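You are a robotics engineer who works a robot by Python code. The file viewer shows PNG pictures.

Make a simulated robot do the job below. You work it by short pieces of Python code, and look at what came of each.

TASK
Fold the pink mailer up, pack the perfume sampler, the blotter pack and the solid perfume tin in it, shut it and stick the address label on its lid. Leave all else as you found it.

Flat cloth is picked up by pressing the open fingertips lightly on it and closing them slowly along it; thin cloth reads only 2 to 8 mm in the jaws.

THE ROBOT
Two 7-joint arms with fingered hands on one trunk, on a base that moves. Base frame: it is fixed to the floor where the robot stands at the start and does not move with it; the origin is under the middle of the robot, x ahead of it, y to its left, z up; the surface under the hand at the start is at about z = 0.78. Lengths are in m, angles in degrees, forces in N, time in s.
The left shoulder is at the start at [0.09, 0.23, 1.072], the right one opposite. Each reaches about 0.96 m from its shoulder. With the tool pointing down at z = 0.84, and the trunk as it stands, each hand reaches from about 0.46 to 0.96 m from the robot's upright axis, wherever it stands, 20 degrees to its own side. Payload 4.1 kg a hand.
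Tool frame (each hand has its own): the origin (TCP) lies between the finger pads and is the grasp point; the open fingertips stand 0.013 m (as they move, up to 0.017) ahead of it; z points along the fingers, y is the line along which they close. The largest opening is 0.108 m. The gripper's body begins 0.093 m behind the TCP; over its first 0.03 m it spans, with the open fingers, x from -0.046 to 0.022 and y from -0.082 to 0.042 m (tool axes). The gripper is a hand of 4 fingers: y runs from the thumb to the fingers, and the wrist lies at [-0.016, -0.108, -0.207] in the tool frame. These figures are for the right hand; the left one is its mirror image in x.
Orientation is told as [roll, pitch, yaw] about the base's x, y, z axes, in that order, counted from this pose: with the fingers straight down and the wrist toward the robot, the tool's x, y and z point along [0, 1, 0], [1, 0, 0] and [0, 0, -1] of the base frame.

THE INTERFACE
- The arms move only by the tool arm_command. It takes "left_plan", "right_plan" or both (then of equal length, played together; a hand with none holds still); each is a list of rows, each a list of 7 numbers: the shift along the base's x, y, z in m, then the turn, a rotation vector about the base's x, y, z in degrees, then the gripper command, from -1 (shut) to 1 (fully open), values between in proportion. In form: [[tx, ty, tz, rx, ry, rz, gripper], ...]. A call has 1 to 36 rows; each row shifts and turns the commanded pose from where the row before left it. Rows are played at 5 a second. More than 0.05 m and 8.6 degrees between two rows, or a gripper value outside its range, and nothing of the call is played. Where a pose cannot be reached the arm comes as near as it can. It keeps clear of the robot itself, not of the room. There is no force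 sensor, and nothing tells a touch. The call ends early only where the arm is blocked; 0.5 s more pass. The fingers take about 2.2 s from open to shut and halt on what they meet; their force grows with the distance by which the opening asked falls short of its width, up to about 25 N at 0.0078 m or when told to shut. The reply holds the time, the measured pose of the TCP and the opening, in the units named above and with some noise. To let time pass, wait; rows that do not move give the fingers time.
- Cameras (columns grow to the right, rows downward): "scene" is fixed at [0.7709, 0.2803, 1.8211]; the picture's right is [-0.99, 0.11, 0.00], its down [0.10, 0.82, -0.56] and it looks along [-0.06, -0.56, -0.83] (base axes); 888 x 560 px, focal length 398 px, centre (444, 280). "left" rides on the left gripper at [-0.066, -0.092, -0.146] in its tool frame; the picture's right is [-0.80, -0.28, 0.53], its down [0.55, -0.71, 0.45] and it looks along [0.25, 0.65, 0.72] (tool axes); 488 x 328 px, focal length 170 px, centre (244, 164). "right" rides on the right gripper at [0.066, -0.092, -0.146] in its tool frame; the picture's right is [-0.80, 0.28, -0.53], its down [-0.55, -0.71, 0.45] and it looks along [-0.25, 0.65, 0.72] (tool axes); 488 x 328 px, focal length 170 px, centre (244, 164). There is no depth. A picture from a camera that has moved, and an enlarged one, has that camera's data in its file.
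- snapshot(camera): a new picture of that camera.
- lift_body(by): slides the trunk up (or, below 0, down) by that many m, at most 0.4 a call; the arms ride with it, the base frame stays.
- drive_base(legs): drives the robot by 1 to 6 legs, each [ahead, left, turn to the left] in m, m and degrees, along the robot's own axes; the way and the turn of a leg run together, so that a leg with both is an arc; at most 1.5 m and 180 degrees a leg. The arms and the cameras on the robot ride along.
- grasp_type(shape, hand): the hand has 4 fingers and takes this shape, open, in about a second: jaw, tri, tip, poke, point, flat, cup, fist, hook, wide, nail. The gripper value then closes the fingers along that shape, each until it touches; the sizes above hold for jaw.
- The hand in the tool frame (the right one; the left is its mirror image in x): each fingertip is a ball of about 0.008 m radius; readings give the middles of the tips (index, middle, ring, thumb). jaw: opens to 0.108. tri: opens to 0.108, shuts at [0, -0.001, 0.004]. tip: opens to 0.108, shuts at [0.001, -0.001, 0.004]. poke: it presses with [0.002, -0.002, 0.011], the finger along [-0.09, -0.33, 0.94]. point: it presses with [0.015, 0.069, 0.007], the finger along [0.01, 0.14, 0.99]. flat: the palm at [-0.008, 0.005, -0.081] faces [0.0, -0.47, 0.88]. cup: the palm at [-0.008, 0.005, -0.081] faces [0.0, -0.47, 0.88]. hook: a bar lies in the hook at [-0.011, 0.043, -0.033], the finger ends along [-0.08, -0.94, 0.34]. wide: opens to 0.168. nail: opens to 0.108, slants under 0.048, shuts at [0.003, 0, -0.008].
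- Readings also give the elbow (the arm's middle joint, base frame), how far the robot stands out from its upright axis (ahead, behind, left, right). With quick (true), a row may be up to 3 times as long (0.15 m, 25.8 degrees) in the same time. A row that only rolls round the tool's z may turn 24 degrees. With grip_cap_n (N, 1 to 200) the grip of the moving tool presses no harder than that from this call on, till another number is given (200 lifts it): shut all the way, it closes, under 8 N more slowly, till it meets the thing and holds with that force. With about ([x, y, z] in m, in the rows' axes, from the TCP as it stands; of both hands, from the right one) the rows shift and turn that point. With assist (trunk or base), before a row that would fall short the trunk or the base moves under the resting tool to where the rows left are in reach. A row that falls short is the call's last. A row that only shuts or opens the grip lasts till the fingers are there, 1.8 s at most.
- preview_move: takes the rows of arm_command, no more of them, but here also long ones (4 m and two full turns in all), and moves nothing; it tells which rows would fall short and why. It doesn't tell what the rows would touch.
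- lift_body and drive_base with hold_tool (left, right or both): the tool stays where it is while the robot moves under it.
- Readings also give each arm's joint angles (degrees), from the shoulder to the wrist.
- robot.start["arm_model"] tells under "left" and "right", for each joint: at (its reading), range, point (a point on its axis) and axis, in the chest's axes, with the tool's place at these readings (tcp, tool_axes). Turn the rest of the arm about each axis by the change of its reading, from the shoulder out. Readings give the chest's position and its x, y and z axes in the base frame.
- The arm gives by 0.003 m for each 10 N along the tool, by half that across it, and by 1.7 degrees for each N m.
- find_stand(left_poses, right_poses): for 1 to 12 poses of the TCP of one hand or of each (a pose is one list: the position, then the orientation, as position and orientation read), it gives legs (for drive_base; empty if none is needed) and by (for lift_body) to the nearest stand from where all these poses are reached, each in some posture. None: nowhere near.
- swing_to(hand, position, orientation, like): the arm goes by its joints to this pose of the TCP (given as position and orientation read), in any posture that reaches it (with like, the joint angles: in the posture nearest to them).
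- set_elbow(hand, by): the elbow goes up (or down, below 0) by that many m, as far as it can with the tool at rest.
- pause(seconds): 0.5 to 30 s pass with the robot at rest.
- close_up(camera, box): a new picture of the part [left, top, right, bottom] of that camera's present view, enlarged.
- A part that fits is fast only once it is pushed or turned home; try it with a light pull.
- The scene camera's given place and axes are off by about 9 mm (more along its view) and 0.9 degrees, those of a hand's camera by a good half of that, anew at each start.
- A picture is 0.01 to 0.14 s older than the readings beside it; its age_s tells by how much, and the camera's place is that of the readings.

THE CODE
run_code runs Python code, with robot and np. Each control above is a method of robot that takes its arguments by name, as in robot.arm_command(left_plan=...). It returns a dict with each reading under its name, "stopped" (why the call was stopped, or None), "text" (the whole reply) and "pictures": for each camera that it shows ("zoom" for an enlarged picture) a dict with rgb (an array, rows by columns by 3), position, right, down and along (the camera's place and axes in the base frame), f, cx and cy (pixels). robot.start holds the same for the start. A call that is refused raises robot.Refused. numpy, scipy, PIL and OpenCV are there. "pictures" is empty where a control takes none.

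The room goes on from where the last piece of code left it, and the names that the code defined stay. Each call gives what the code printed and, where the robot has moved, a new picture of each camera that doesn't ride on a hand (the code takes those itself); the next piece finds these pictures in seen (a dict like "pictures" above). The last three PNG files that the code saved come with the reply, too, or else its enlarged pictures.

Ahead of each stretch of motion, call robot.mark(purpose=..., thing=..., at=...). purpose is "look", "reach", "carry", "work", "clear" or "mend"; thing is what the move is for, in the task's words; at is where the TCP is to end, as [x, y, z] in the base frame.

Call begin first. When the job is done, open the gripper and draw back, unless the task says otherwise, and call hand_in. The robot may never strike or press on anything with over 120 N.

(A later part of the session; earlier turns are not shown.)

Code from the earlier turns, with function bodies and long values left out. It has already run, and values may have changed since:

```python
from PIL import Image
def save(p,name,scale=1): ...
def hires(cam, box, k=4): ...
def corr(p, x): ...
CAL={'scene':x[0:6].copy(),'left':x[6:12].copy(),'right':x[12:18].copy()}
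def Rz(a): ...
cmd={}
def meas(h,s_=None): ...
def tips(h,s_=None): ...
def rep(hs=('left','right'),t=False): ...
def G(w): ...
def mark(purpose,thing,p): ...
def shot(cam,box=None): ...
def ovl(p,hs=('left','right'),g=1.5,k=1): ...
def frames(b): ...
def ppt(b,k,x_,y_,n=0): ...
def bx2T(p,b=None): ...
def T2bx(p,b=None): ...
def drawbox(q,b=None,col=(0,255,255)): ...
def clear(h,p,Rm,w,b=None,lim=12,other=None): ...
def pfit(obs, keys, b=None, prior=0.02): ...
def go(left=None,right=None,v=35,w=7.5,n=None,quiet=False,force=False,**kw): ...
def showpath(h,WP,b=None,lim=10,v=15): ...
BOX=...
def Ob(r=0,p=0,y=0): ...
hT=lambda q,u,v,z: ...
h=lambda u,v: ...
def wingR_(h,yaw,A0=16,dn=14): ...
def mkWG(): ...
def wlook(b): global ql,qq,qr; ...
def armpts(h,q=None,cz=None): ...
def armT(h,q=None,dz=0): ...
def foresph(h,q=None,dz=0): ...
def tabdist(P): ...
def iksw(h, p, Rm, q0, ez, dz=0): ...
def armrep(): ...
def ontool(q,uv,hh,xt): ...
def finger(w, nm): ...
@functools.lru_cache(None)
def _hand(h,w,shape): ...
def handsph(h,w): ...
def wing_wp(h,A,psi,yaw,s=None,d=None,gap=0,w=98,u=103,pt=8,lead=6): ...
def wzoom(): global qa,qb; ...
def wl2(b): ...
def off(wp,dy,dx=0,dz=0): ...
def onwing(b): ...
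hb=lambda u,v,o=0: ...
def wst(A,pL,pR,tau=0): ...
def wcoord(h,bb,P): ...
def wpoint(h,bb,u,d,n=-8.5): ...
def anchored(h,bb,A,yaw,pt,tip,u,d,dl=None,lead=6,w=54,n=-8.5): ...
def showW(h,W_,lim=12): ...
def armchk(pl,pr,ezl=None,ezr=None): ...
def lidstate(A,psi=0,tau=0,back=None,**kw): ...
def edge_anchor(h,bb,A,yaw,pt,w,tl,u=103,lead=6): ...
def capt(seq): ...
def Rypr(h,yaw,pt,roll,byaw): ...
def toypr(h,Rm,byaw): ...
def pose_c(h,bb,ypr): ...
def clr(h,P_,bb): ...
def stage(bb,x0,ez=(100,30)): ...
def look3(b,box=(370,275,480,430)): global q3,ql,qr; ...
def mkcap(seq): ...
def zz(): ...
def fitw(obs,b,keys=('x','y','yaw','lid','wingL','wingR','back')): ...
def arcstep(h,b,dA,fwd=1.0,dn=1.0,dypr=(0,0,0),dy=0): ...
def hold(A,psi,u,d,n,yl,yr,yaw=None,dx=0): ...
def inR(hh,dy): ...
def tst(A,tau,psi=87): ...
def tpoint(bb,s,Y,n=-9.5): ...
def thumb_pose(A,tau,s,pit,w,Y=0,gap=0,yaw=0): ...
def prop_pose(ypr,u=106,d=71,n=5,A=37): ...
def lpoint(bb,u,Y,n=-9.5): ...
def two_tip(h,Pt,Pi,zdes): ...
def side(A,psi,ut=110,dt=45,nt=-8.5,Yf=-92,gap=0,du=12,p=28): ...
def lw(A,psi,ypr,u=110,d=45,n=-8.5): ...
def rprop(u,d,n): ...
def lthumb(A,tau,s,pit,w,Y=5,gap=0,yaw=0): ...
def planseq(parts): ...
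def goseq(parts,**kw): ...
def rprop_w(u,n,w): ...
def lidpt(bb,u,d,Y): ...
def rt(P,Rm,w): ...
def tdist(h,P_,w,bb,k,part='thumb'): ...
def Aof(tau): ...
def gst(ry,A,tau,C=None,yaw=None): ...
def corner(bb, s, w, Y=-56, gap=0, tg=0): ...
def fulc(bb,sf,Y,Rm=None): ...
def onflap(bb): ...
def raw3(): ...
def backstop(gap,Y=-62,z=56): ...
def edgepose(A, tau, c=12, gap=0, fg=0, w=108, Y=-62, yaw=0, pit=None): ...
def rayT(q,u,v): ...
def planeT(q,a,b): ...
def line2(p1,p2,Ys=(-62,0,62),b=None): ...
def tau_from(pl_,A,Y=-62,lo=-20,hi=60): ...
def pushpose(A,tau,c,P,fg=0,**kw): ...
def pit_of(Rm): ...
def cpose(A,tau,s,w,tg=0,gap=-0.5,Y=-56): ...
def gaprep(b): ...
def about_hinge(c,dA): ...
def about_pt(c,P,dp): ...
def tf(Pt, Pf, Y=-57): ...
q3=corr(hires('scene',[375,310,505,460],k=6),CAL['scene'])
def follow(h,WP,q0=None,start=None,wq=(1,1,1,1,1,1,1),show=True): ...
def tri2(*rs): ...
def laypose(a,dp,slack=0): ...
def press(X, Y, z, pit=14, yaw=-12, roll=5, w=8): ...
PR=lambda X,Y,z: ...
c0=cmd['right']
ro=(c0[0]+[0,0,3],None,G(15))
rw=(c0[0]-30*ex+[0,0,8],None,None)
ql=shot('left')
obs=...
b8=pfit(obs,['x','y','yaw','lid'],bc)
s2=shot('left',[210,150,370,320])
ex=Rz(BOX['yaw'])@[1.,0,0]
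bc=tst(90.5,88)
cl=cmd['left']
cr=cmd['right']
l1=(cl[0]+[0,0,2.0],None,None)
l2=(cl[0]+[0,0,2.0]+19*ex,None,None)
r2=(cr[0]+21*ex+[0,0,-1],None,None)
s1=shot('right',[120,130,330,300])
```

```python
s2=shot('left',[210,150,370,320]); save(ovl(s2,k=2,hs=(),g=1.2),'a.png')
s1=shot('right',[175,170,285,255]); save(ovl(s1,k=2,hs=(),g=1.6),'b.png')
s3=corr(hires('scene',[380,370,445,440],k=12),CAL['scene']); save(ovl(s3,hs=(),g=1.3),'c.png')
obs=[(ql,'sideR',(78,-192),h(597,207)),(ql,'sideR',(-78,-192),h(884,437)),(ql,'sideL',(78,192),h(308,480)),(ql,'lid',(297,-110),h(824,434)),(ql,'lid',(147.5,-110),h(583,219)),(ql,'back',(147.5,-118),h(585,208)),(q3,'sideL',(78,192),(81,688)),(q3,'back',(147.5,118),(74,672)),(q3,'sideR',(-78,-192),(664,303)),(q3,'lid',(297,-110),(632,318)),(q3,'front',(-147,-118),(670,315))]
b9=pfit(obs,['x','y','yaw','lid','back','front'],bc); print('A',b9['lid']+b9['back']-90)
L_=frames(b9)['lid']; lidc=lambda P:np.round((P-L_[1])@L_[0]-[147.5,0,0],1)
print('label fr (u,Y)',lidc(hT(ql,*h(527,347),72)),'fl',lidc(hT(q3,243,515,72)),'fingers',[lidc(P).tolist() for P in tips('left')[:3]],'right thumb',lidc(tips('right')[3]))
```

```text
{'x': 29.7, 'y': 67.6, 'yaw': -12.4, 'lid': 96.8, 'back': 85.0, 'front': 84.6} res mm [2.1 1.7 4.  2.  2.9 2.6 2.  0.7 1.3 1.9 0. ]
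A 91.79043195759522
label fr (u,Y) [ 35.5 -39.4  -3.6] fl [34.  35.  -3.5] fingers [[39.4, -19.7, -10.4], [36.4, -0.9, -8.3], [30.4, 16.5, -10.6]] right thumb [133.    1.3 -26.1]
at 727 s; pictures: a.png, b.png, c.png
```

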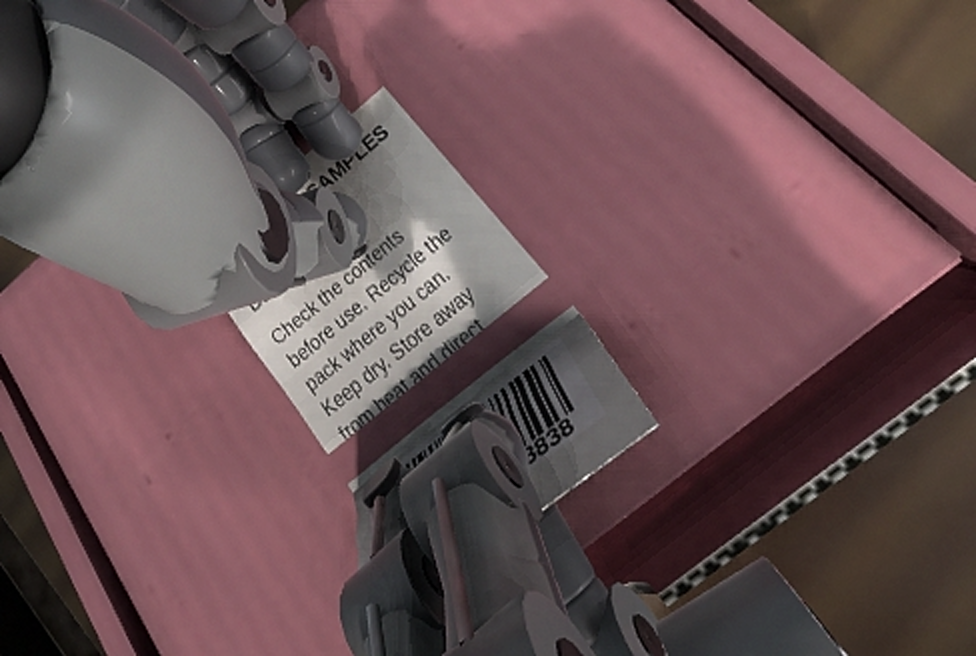

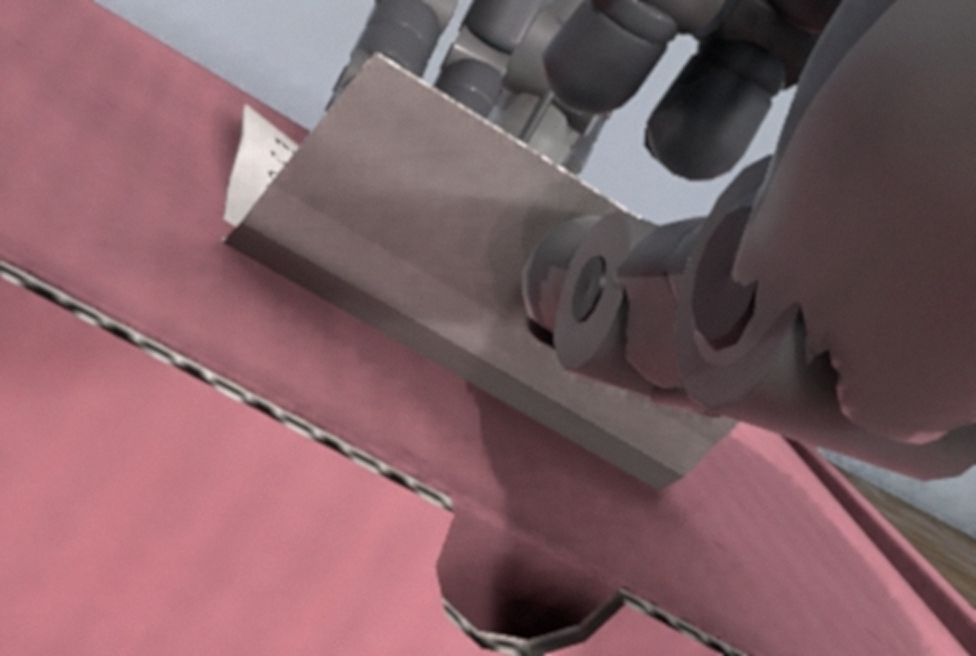

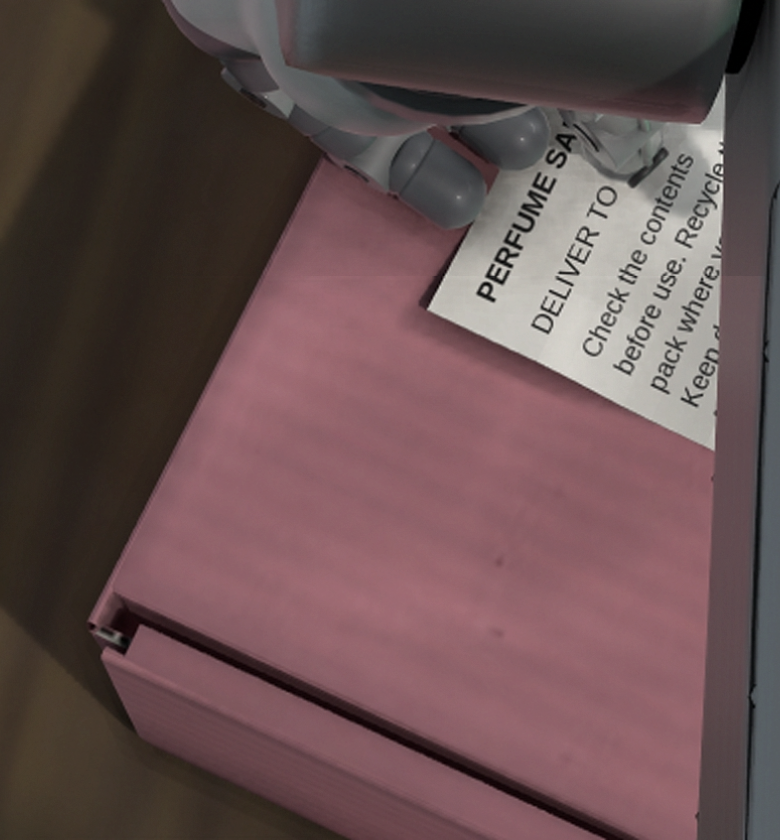

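```python
BOX.update(x=b9['x'],y=b9['y'],yaw=b9['yaw']); ex=Rz(BOX['yaw'])@[1.,0,0]; ey=Rz(BOX['yaw'])@[0,1.,0]
print('near end',line2(planeT(s1,h(377,54),h(640,215)),planeT(s2,h(545,510),h(659,427)),(-38,0,38)))
print('near entry',line2(planeT(s1,h(222,241),h(668,488)),planeT(s2,h(349,486),h(577,307)),(-38,0,38)))
print('far entry',[np.round(T2bx(hT(s2,*h(*uv),70)),1).tolist() for uv in [(328,454),(548,275)]])
print('far left corner',(lambda r:(np.round(T2bx(r[0]),1),r[1]))(tri2(rayT(s1,*h(245,104)),rayT(s3,427,310))),'far entry left',(lambda r:(np.round(T2bx(r[0]),1),r[1]))(tri2(rayT(s1,*h(224,218)),rayT(s2,*h(328,454)))))
print('right tips',np.round(T2bx(tips('right')),1).tolist(),'tcp',np.round(T2bx(meas('right')[0]),1)); print('left tips',np.round(T2bx(tips('left')),1).tolist())
print('lid front',np.round(T2bx(ppt(b9,'lid',297,0)),1),'hinge',np.round(T2bx(ppt(b9,'lid',147.5,0)),1))
```

```text
near end [[-46.3, -38.0, 103.2], [-45.2, -0.0, 102.7], [-44.1, 38.0, 102.3]]
near entry [[-26.7, -38.0, 68.4], [-25.8, 0.0, 68.0], [-25.0, 38.0, 67.7]]
far entry [[-15.6, 37.2, 70.0], [-16.8, -38.7, 70.0]]
far left corner (array([47.5, 37.2, 74.7]), [1.6, 1.6]) far entry left (array([-15.6,  39. ,  68. ]), [0.8, 0.8])
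right tips [[-31.2, 9.0, 116.0], [-31.7, -9.7, 117.1], [-97.6, -25.1, 136.2], [-51.5, 1.3, 91.4]] tcp [-43.9   0.4 106.9]
left tips [[42.5, -19.7, 78.7], [45.6, -0.9, 76.7], [51.5, 16.5, 79.2], [22.7, -5.0, 89.0]]
lid front [-67.2  -0.   64.9] hinge [82.2 -0.  69.5]
at 727 s; pictures: none, as the robot has not moved
```

```python
bc=dict(b9); errR=meas('right')[0]-cmd['right'][0]; print(errR)
l1=(cmd['left'][0]+[0,0,16],None,None); l2=PR(44,80,92); l3=PR(44,82,73.5)
Rg=Ob(0,-36,0); pg=bx2T((-39.6,-1.5,92.0))-Rg@[0,0,3.5]; rg=(pg-np.array([-1,0.5,2.5]),Rg,None)
print(clear('right',pg,Rg,17,bc,lim=12,other=(l3[0],l3[1],8))); print(clear('right',pg+[17,0,40],Rg,0,bc,lim=12,other=(l3[0],l3[1],8))); print(armchk(l3,rg))
mark('mend','address label',l3[0])
go(left=[l1,l2,l3],v=16)
s2=shot('left',[210,110,400,300]); save(ovl(s2,k=2,hs=(),g=1.2),'a.png')
s1=shot('right',[175,170,285,255]); save(ovl(s1,k=2,hs=(),g=1.6),'b.png'); print(np.round(T2bx(tips('left')),1).tolist())
```

```text
[-1.17925797  0.4996509   3.01007949]
thumb/lid 8
index/OTHER cam 30
qR [-1, 9, -32, 126, -44, -66, 45] qL [85, 18, -85, 81, 76, -66, 61] table 258 105 each other 157
left t=728.7 pos [ 76.9 130.7  83.2] err [-0.6 -2.6  1.2] [-0.1 -0.3 -0.3] w 0.0091 q [84, 18, -84, 83, 75, -66, 62]
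[[38.6, 61.3, 76.9], [42.6, 80.0, 76.4], [49.3, 96.4, 77.1], [19.7, 74.8, 85.7]]
at 729 s; pictures: scene, a.png, b.png
```

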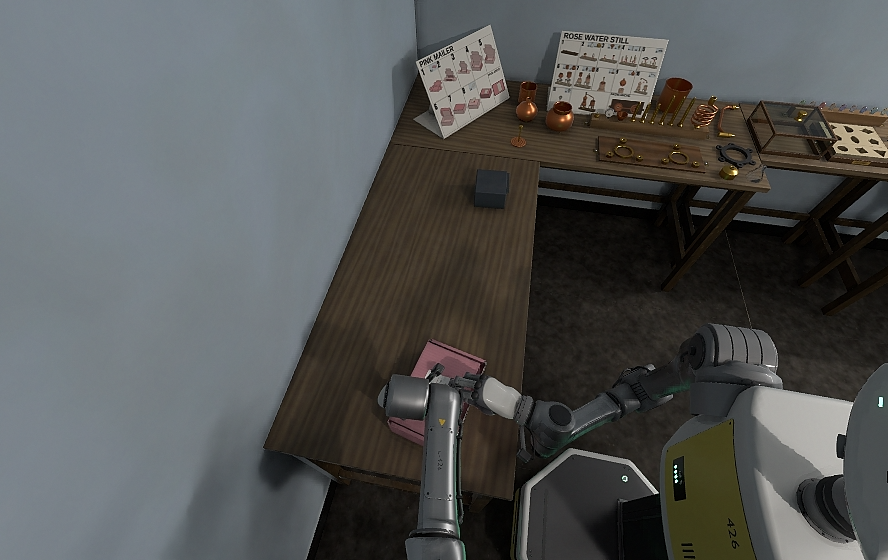

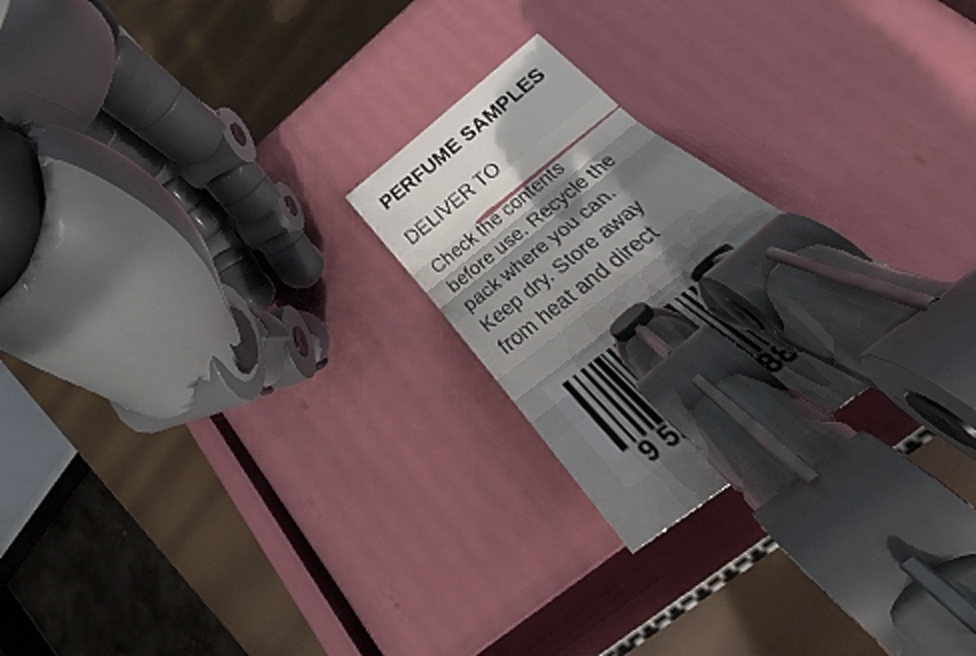

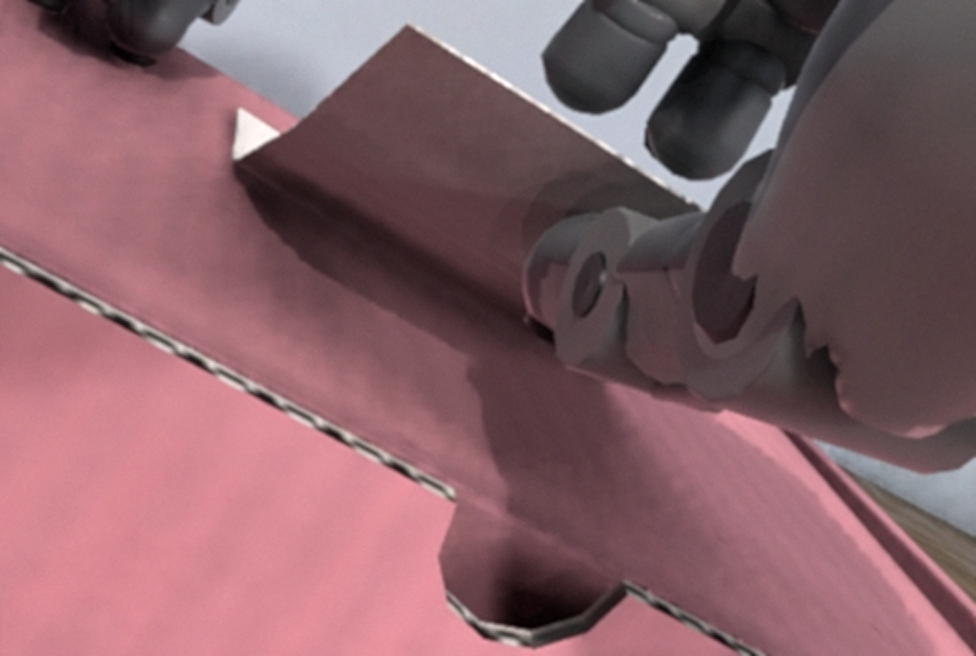

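```python
ql=shot('left'); save(ovl(ql,k=2,hs=()),'a.png'); qr=shot('right'); save(ovl(qr,k=2,hs=()),'b.png')
for nm_,a,b_ in [('far left',(238,107),(345,196)),('first joint left',(234,160),(430,293)),('near left',(408,26),(633,552))]:
    P,e=tri2(rayT(s1,*h(*a)),rayT(s2,*h(*b_))); print(nm_,np.round(T2bx(P),1),e)
print('far right',np.round(T2bx(hT(s2,*h(538,34),71)),1),'line right',np.round(T2bx(hT(s2,*h(620,108),69.5)),1))
print('right tips',np.round(T2bx(tips('right')),1).tolist(),'tcp',np.round(T2bx(meas('right')[0]),1))
```

```text
far left [50.9 38.  70. ] [0.9, 0.9]
first joint left [11.1 38.2 68.6] [1.1, 1.1]
near left [-55.5  39.6 105.3] [0.7, 0.7]
far right [ 48.3 -39.5  71. ] line right [ 16.2 -38.8  69.5]
right tips [[-29.5, 8.4, 114.2], [-30.1, -10.2, 115.3], [-95.9, -25.6, 134.4], [-49.8, 0.7, 89.6]] tcp [-4.220e+01 -1.000e-01  1.051e+02]
at 729 s; pictures: a.png, b.png
```

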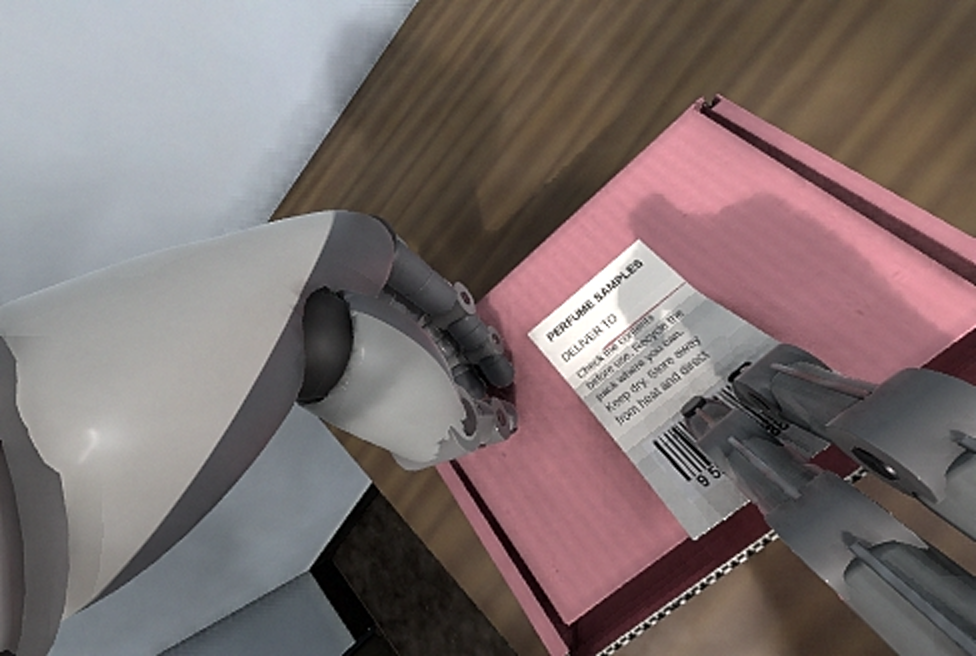

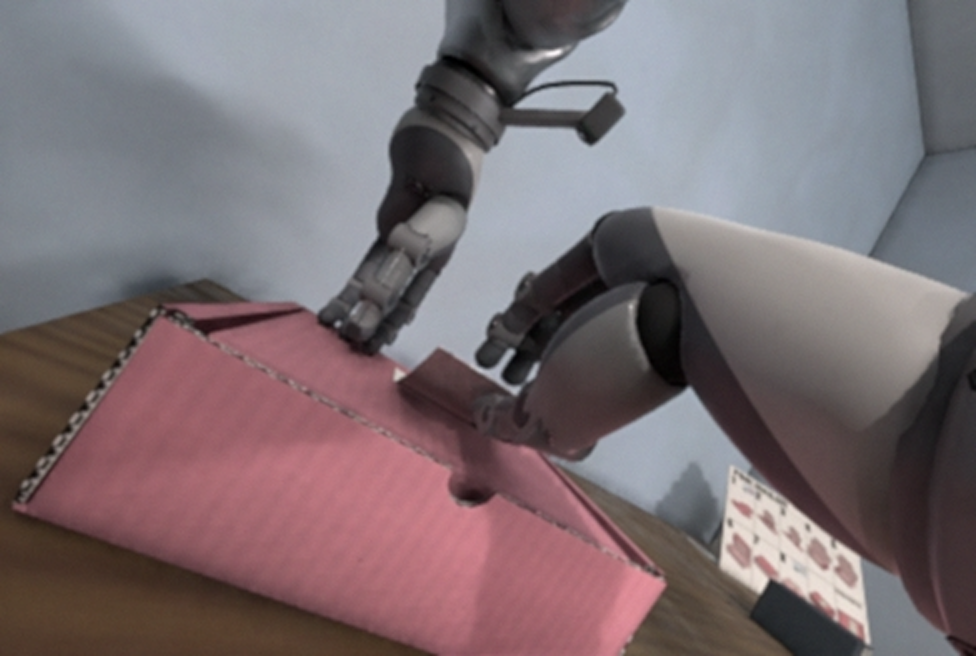

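```python
c0=cmd['right']; pg=c0[0]-8.5*c0[1][:,1]+1.0*c0[1][:,2]
mark('mend','address label',pg+15*ex)
goseq([dict(right=[(pg,None,G(0))],n=3),dict(right=[(pg,None,None)],n=2),dict(right=[(pg+15*ex+[0,0,2],None,None)],n=4)],grip_cap_n=10)
s2=shot('left',[210,110,400,300]); save(ovl(s2,k=2,hs=(),g=1.2),'a.png')
s1=shot('right',[175,150,285,235]); save(ovl(s1,k=2,hs=(),g=1.6),'b.png'); print(np.round(T2bx(tips('right')),1).tolist())
```

```text
right t=731.1 pos [ -1.5  73.9 100. ] err [-0.1 -0.7  1.6] [-0.2  0.1 -0.3] w 0.0002 q [-4, 15, -35, 117, -69, -53, 71]
[[-26.1, 7.9, 100.3], [-27.4, -9.9, 100.5], [-91.4, -25.8, 134.3], [-33.7, 0.8, 92.2]]
at 731 s; pictures: scene, a.png, b.png
```

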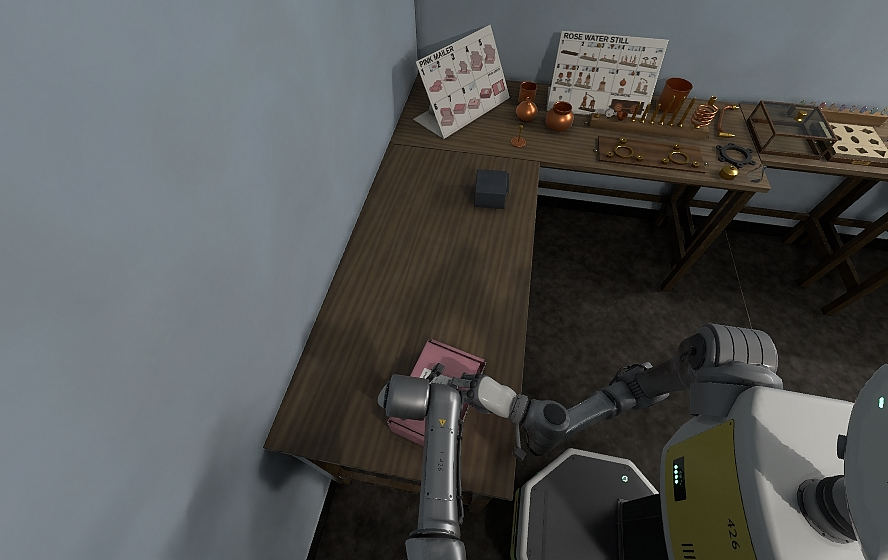

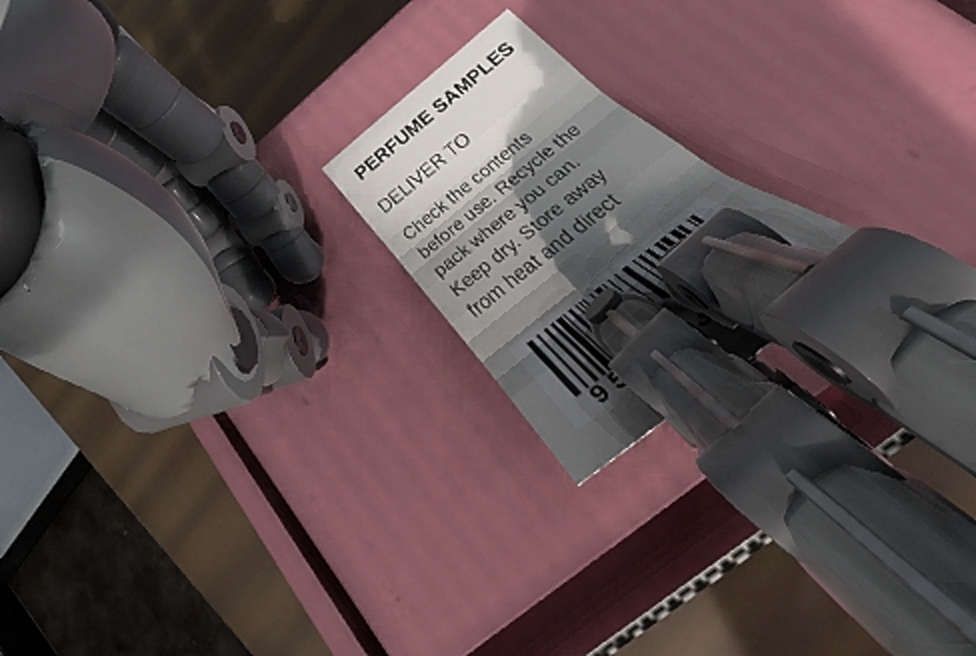

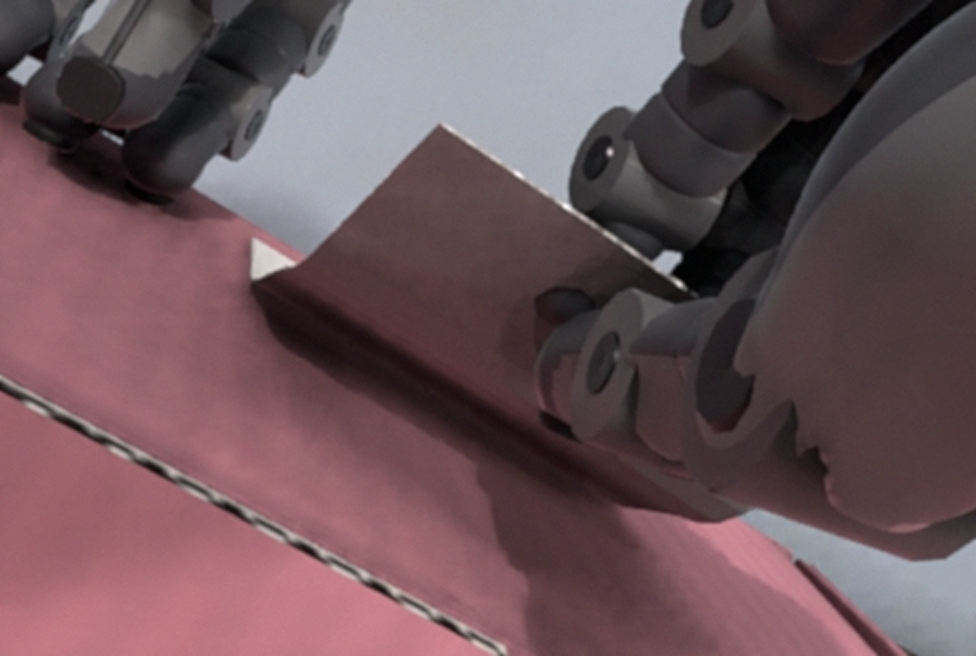

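```python
for nm_,a,b_ in [('far left',(251,237),(322,168)),('near left',(442,124),(579,486))]:
    P,e=tri2(rayT(s1,*h(*a)),rayT(s2,*h(*b_))); print(nm_,np.round(T2bx(P),1),e)
print('far right',np.round(T2bx(hT(s2,*h(508,9),71)),1),'far left',np.round(T2bx(hT(s2,*h(322,168),71)),1))
print('hinge edge',[np.round(T2bx(hT(s2,*h(*uv),71)),1).tolist() for uv in [(412,0),(262,137)]],'front edge',[np.round(T2bx(hT(s2,*h(*uv),67)),1).tolist() for uv in [(505,655),(703,480)]],'left edge',np.round(T2bx(hT(s2,*h(385,655),68)),1))
ql=shot('left'); save(ovl(ql,k=2,hs=()),'a.png')
print('lid corners',[np.round(T2bx(hT(ql,*h(*uv),z)),1).tolist() for uv,z in [((697,110),71),((567,623),67)]])
```

```text
far left [62.2 36.  71.2] [0.5, 0.5]
near left [-41.5  37.2 108.9] [0.0, 0.0]
far right [ 59.9 -41.   71. ] far left [62.1 35.5 71. ]
hinge edge [[85.0, -23.7, 71.0], [85.5, 44.1, 71.0]] front edge [[-71.9, 83.9, 67.0], [-67.0, 15.5, 67.0]] left edge [-55.8 111.4  68. ]
lid corners [[80.0, -111.8, 71.0], [-67.3, 111.3, 67.0]]
at 731 s; pictures: a.png
```

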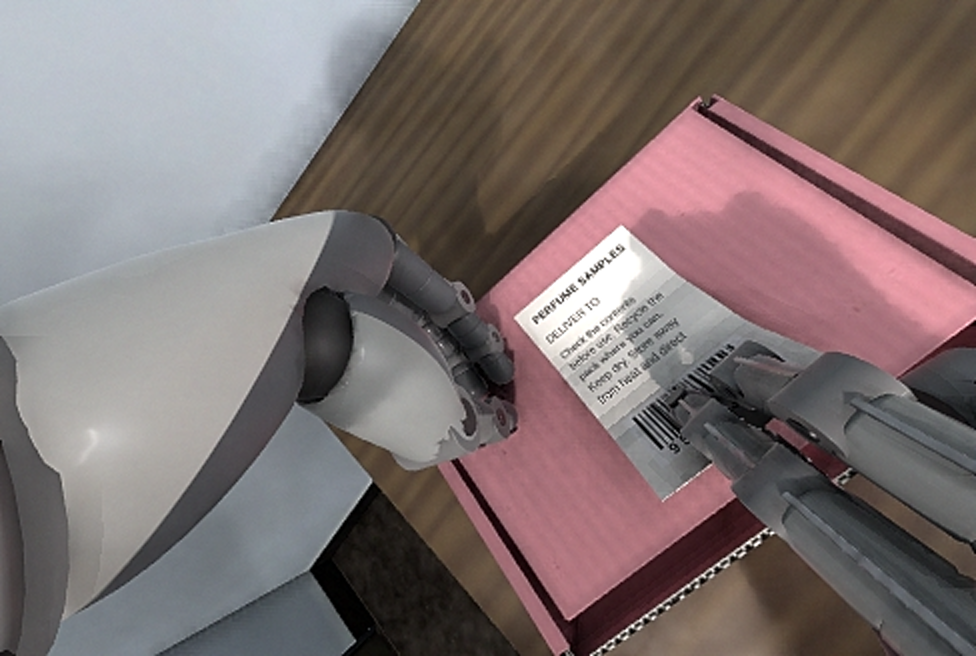

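```python
c0=cmd['right']; rc=(c0[0]+3.0*ex+1.2*ey+[0,0,-6],Rz(1.2)@c0[1],None)
mark('mend','address label',PR(48,2,90)[0])
go(left=[(cmd['left'][0]+[0,0,16],None,None),PR(48,2,92)],right=[rc],v=16)
s2=shot('left',[200,140,380,320]); save(ovl(s2,k=2,hs=(),g=1.2),'a.png')
s1=shot('right',[175,150,285,235]); save(ovl(s1,k=2,hs=(),g=1.6),'b.png'); ql=shot('left'); save(ovl(ql,k=2,hs=()),'c.png'); print(np.round(T2bx(tips('left')),1).tolist())
```

```text
left t=733.0 pos [63.5 52.9 98.4] err [-0.9 -1.5 -2.1] [ 0.  -0.1 -0.2] w 0.0089 q [88, 8, -83, 73, 77, -68, 63]
right t=733.0 pos [ 0.8 75.2 94.3] err [-0.9  0.1  1.9] [ 0.1 -0.1 -0.2] w 0.0002 q [-4, 16, -35, 116, -70, -51, 73]
[[43.8, -18.0, 90.0], [47.4, -0.2, 88.7], [51.8, 19.0, 90.6], [23.2, -4.1, 100.9]]
at 733 s; pictures: scene, a.png, b.png, c.png
```

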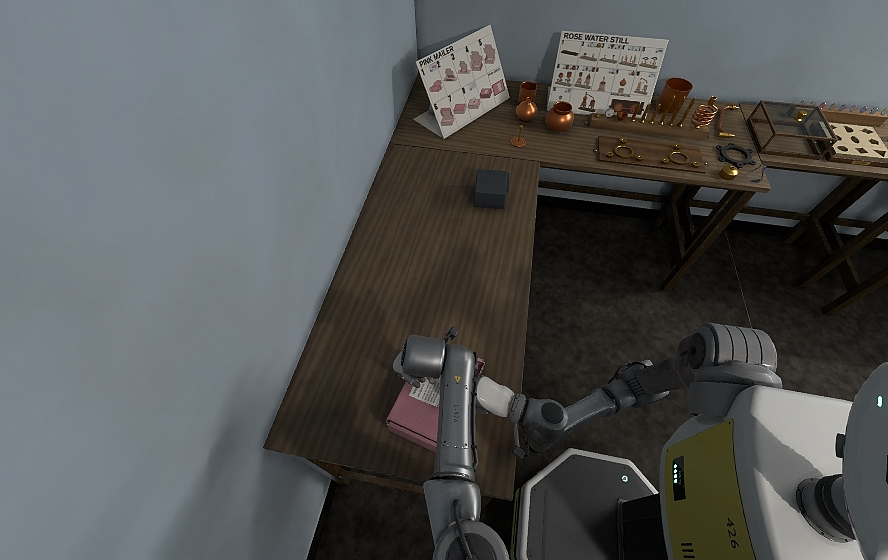

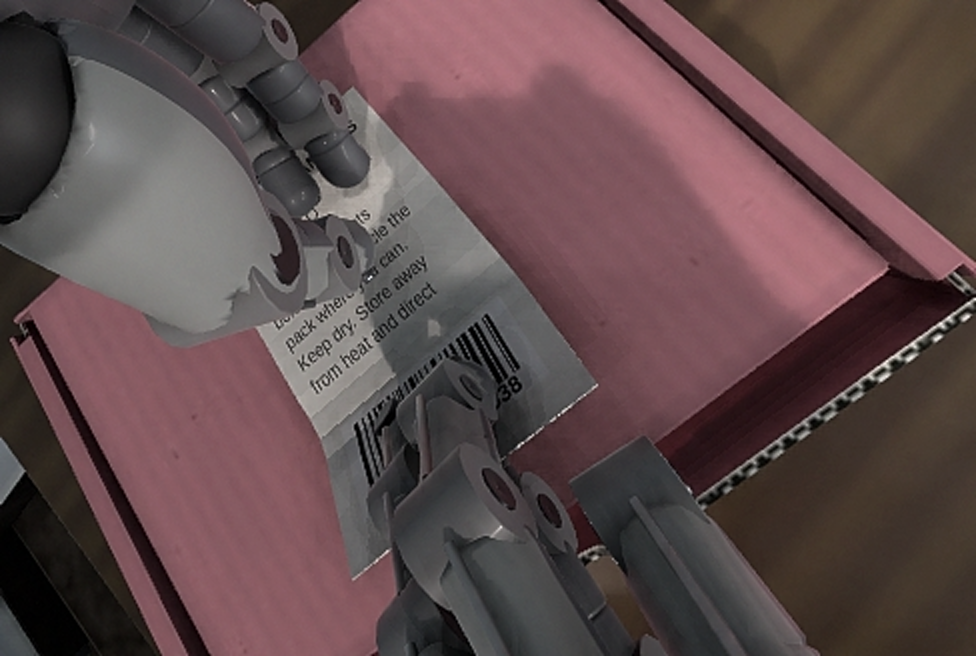

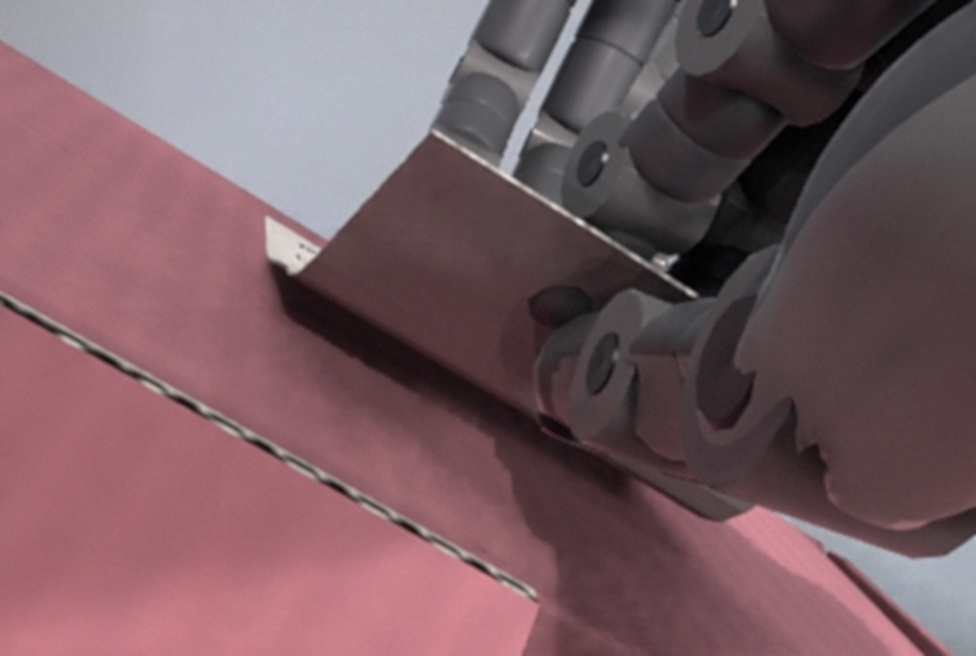

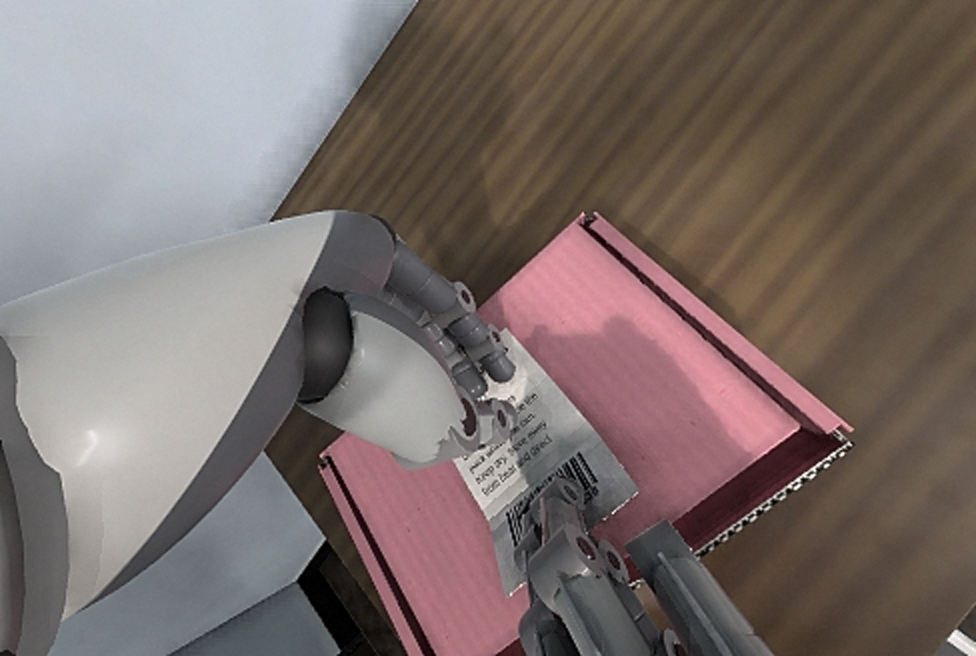

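```python
print('far right',np.round(T2bx(hT(s2,*h(353,88),71)),1),'lid front right',np.round(T2bx(hT(s2,*h(889,270),67)),1),'hinge right',np.round(T2bx(hT(ql,*h(580,221),71)),1),'near corners',[np.round(T2bx(hT(s2,*h(*uv),103)),1).tolist() for uv in [(353,579),(598,385)]])
dn=PR(48,2,69.5)
mark('work','address label',dn[0])
goseq([dict(left=[dn],n=4),dict(left=[dn],n=3)]); rep(['left'],t=True); print(np.round(T2bx(tips('left')),1).tolist())
s2=shot('left',[200,140,380,320]); save(ovl(s2,k=2,hs=(),g=1.2),'a.png')
s1=shot('right',[175,150,285,235]); save(ovl(s1,k=2,hs=(),g=1.6),'b.png')
```

```text
far right [ 67.1 -34.1  71. ] lid front right [ -63.  -106.7   67. ] hinge right [  86.2 -110.4   71. ] near corners [[-37.1, 40.3, 103.0], [-36.4, -35.4, 103.0]]
left t=735.0 pos [64.7 50.2 84.4] err [ 0.3 -4.2  6.4] [ 0.  -0.7 -0.4] w 0.0084 q [87, 7, -83, 71, 75, -67, 62]
left t=735.0 pos [64.7 50.2 84.4] err [ 0.3 -4.2  6.4] [ 0.  -0.7 -0.4] w 0.0084 q [87, 7, -83, 71, 75, -67, 62]
   tips [[67.7, 39.0, 78.2], [74.2, 56.4, 78.9], [86.2, 71.0, 77.3], [52.6, 56.0, 86.8]] tool [[-8.6, 9.2, 3.8], [9.8, 7.6, 2.1], [28.0, 12.7, 0.4], [0.4, -13.3, 2.6]]
[[43.3, -19.7, 78.2], [45.8, -1.4, 78.9], [54.4, 15.5, 77.3], [24.9, -6.4, 86.8]]
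at 735 s; pictures: scene, a.png, b.png
```

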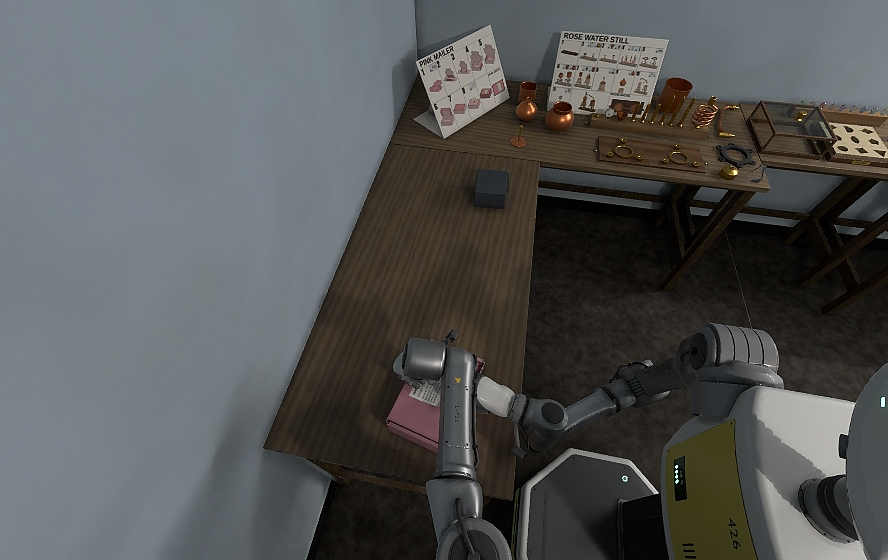

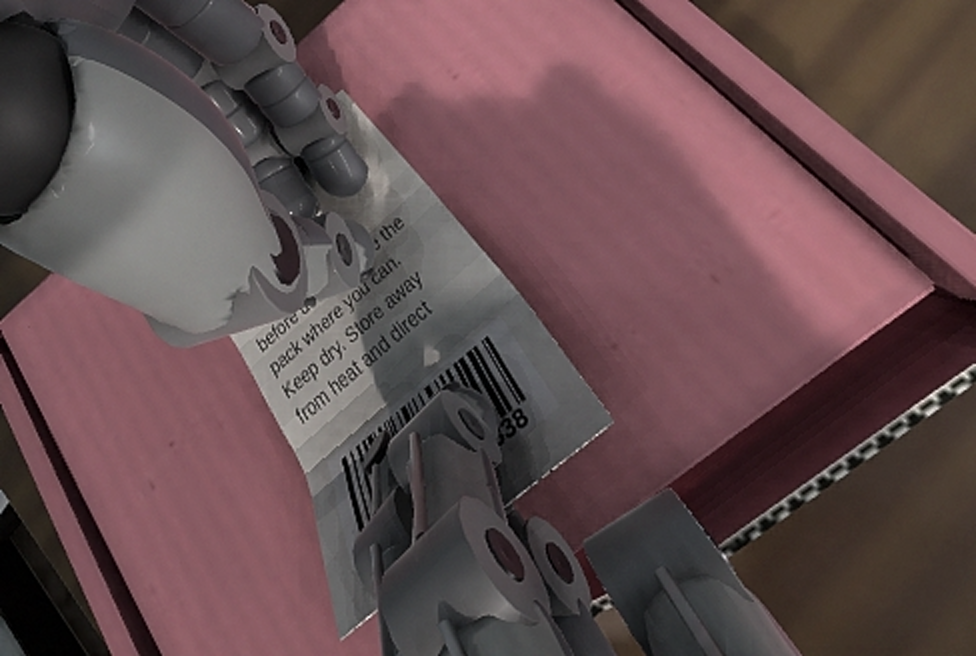

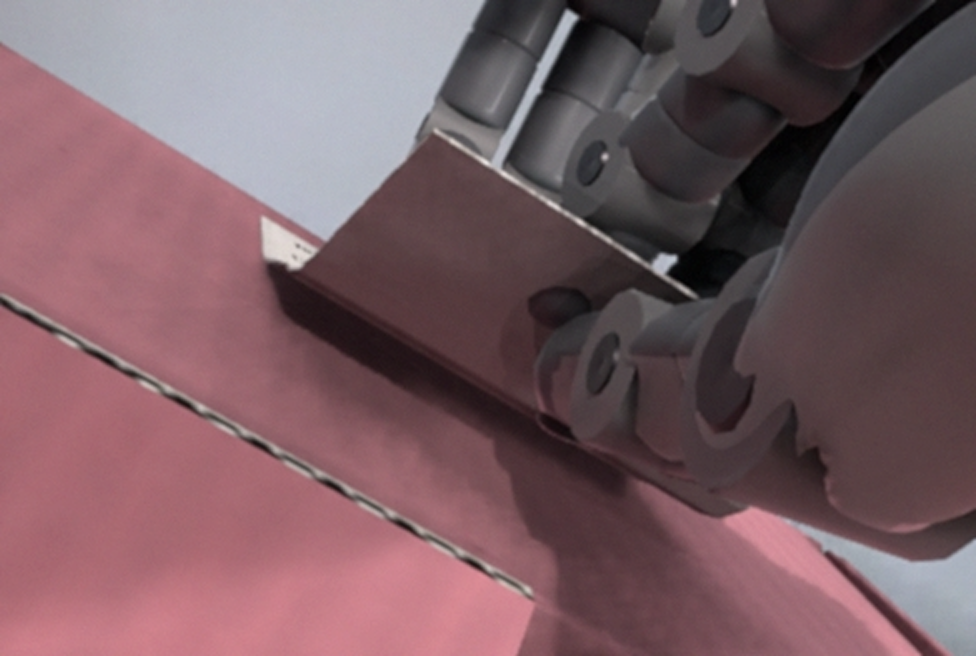

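```python
mark('work','address label',PR(44,2,92)[0])
go(left=[PR(44,2,92)],n=3)
def lab():
    global s2,s1,s3
    s2=shot('left',[200,140,380,320]); s1=shot('right',[175,150,285,235]); s3=corr(hires('scene',[380,370,445,440],k=12),CAL['scene'])
lab(); A0=ovl(s2,hs=(),g=1.2)['rgb']; B0=ovl(s3,hs=(),g=1.2)['rgb']
c0=cmd['right']; go(right=[(c0[0]-6*ex+[0,0,-1],None,None)],n=3)
lab(); A1=ovl(s2,hs=(),g=1.2)['rgb']; B1=ovl(s3,hs=(),g=1.2)['rgb']
Image.fromarray(np.hstack([A0,A1])).save('a.png'); Image.fromarray(np.hstack([B0,B1])).save('b.png'); save(ovl(s1,k=2,hs=(),g=1.6),'c.png')
```

```text
left t=736.1 pos [59.5 53.8 98.7] err [-0.9 -1.4 -1.8] [ 0.1 -0.   0.2] w 0.009 q [88, 8, -82, 74, 76, -69, 64]
right t=737.2 pos [-3.2 77.  94.1] err [0.9 0.6 2.7] [ 0.1 -0.2 -0.2] w 0.0002 q [-5, 15, -35, 116, -71, -51, 74]
at 737 s; pictures: scene, a.png, b.png, c.png
```

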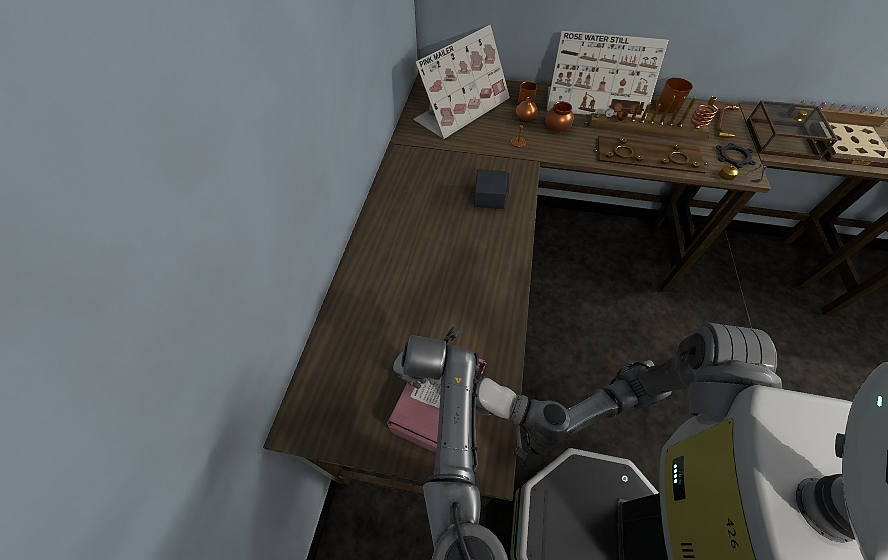

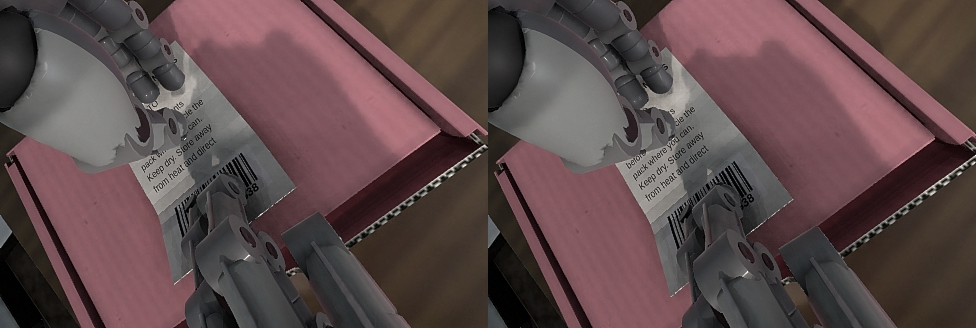

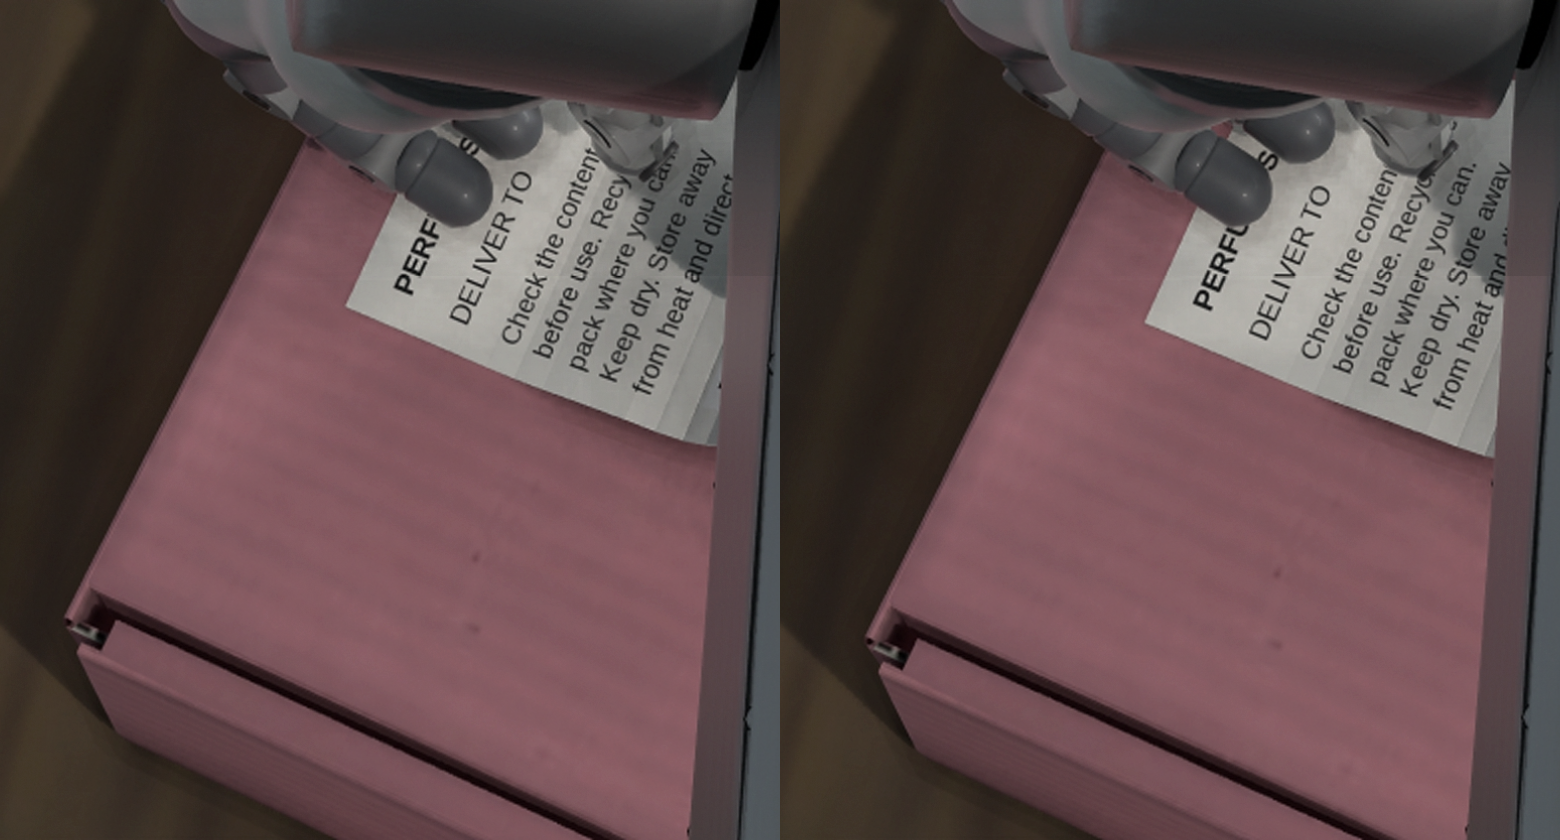

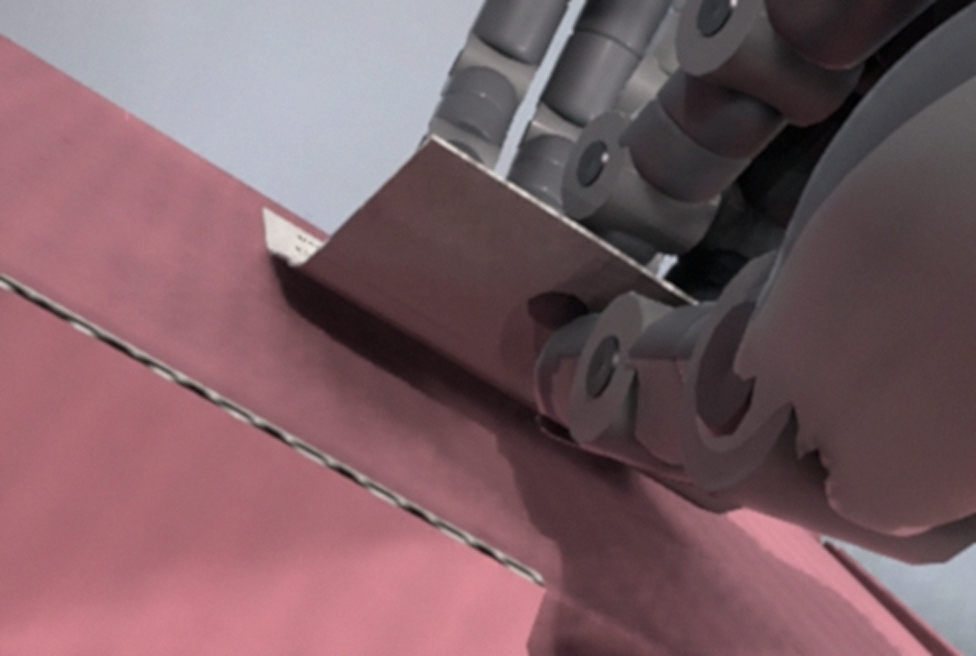

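```python
BOX['x']-=4.2*ex[0]; BOX['y']-=4.2*ex[1]; bc=dict(bc,x=BOX['x'],y=BOX['y'])
c0=cmd['right']; print(np.round(T2bx(c0[0]),1))
ro=(c0[0]+[0,0,3.5],None,G(15)); r1=(c0[0]-32*ex+[0,0,6],None,None); r2=(bx2T((-112,0,96)),None,None)
showpath('right',[ro,r1,r2],bc,lim=4,v=8)
mark('clear','address label',r2[0])
goseq([dict(right=[ro],n=1),dict(right=[r1,r2],v=12)])
ql=shot('left'); q=ovl(ql,k=2,hs=()); save(q,'a.png'); qr=shot('right'); save(ovl(qr,k=2,hs=()),'b.png'); drawbox(q,bc); save(q,'c.png')
```

```text
[-30.7   1.4  91.4]
0 [-4. 76. 94.] middle/OTHER thumb 28
1 [-10.  78.  95.] middle/OTHER thumb 34
right t=739.3 pos [-83.3  92.4  95.1] err [ 0.5 -0.1 -0.9] [ 0.  -0.3 -0. ] w 0.018 q [-15, 16, -41, 124, -79, -53, 74]
at 740 s; pictures: scene, a.png, b.png, c.png
```

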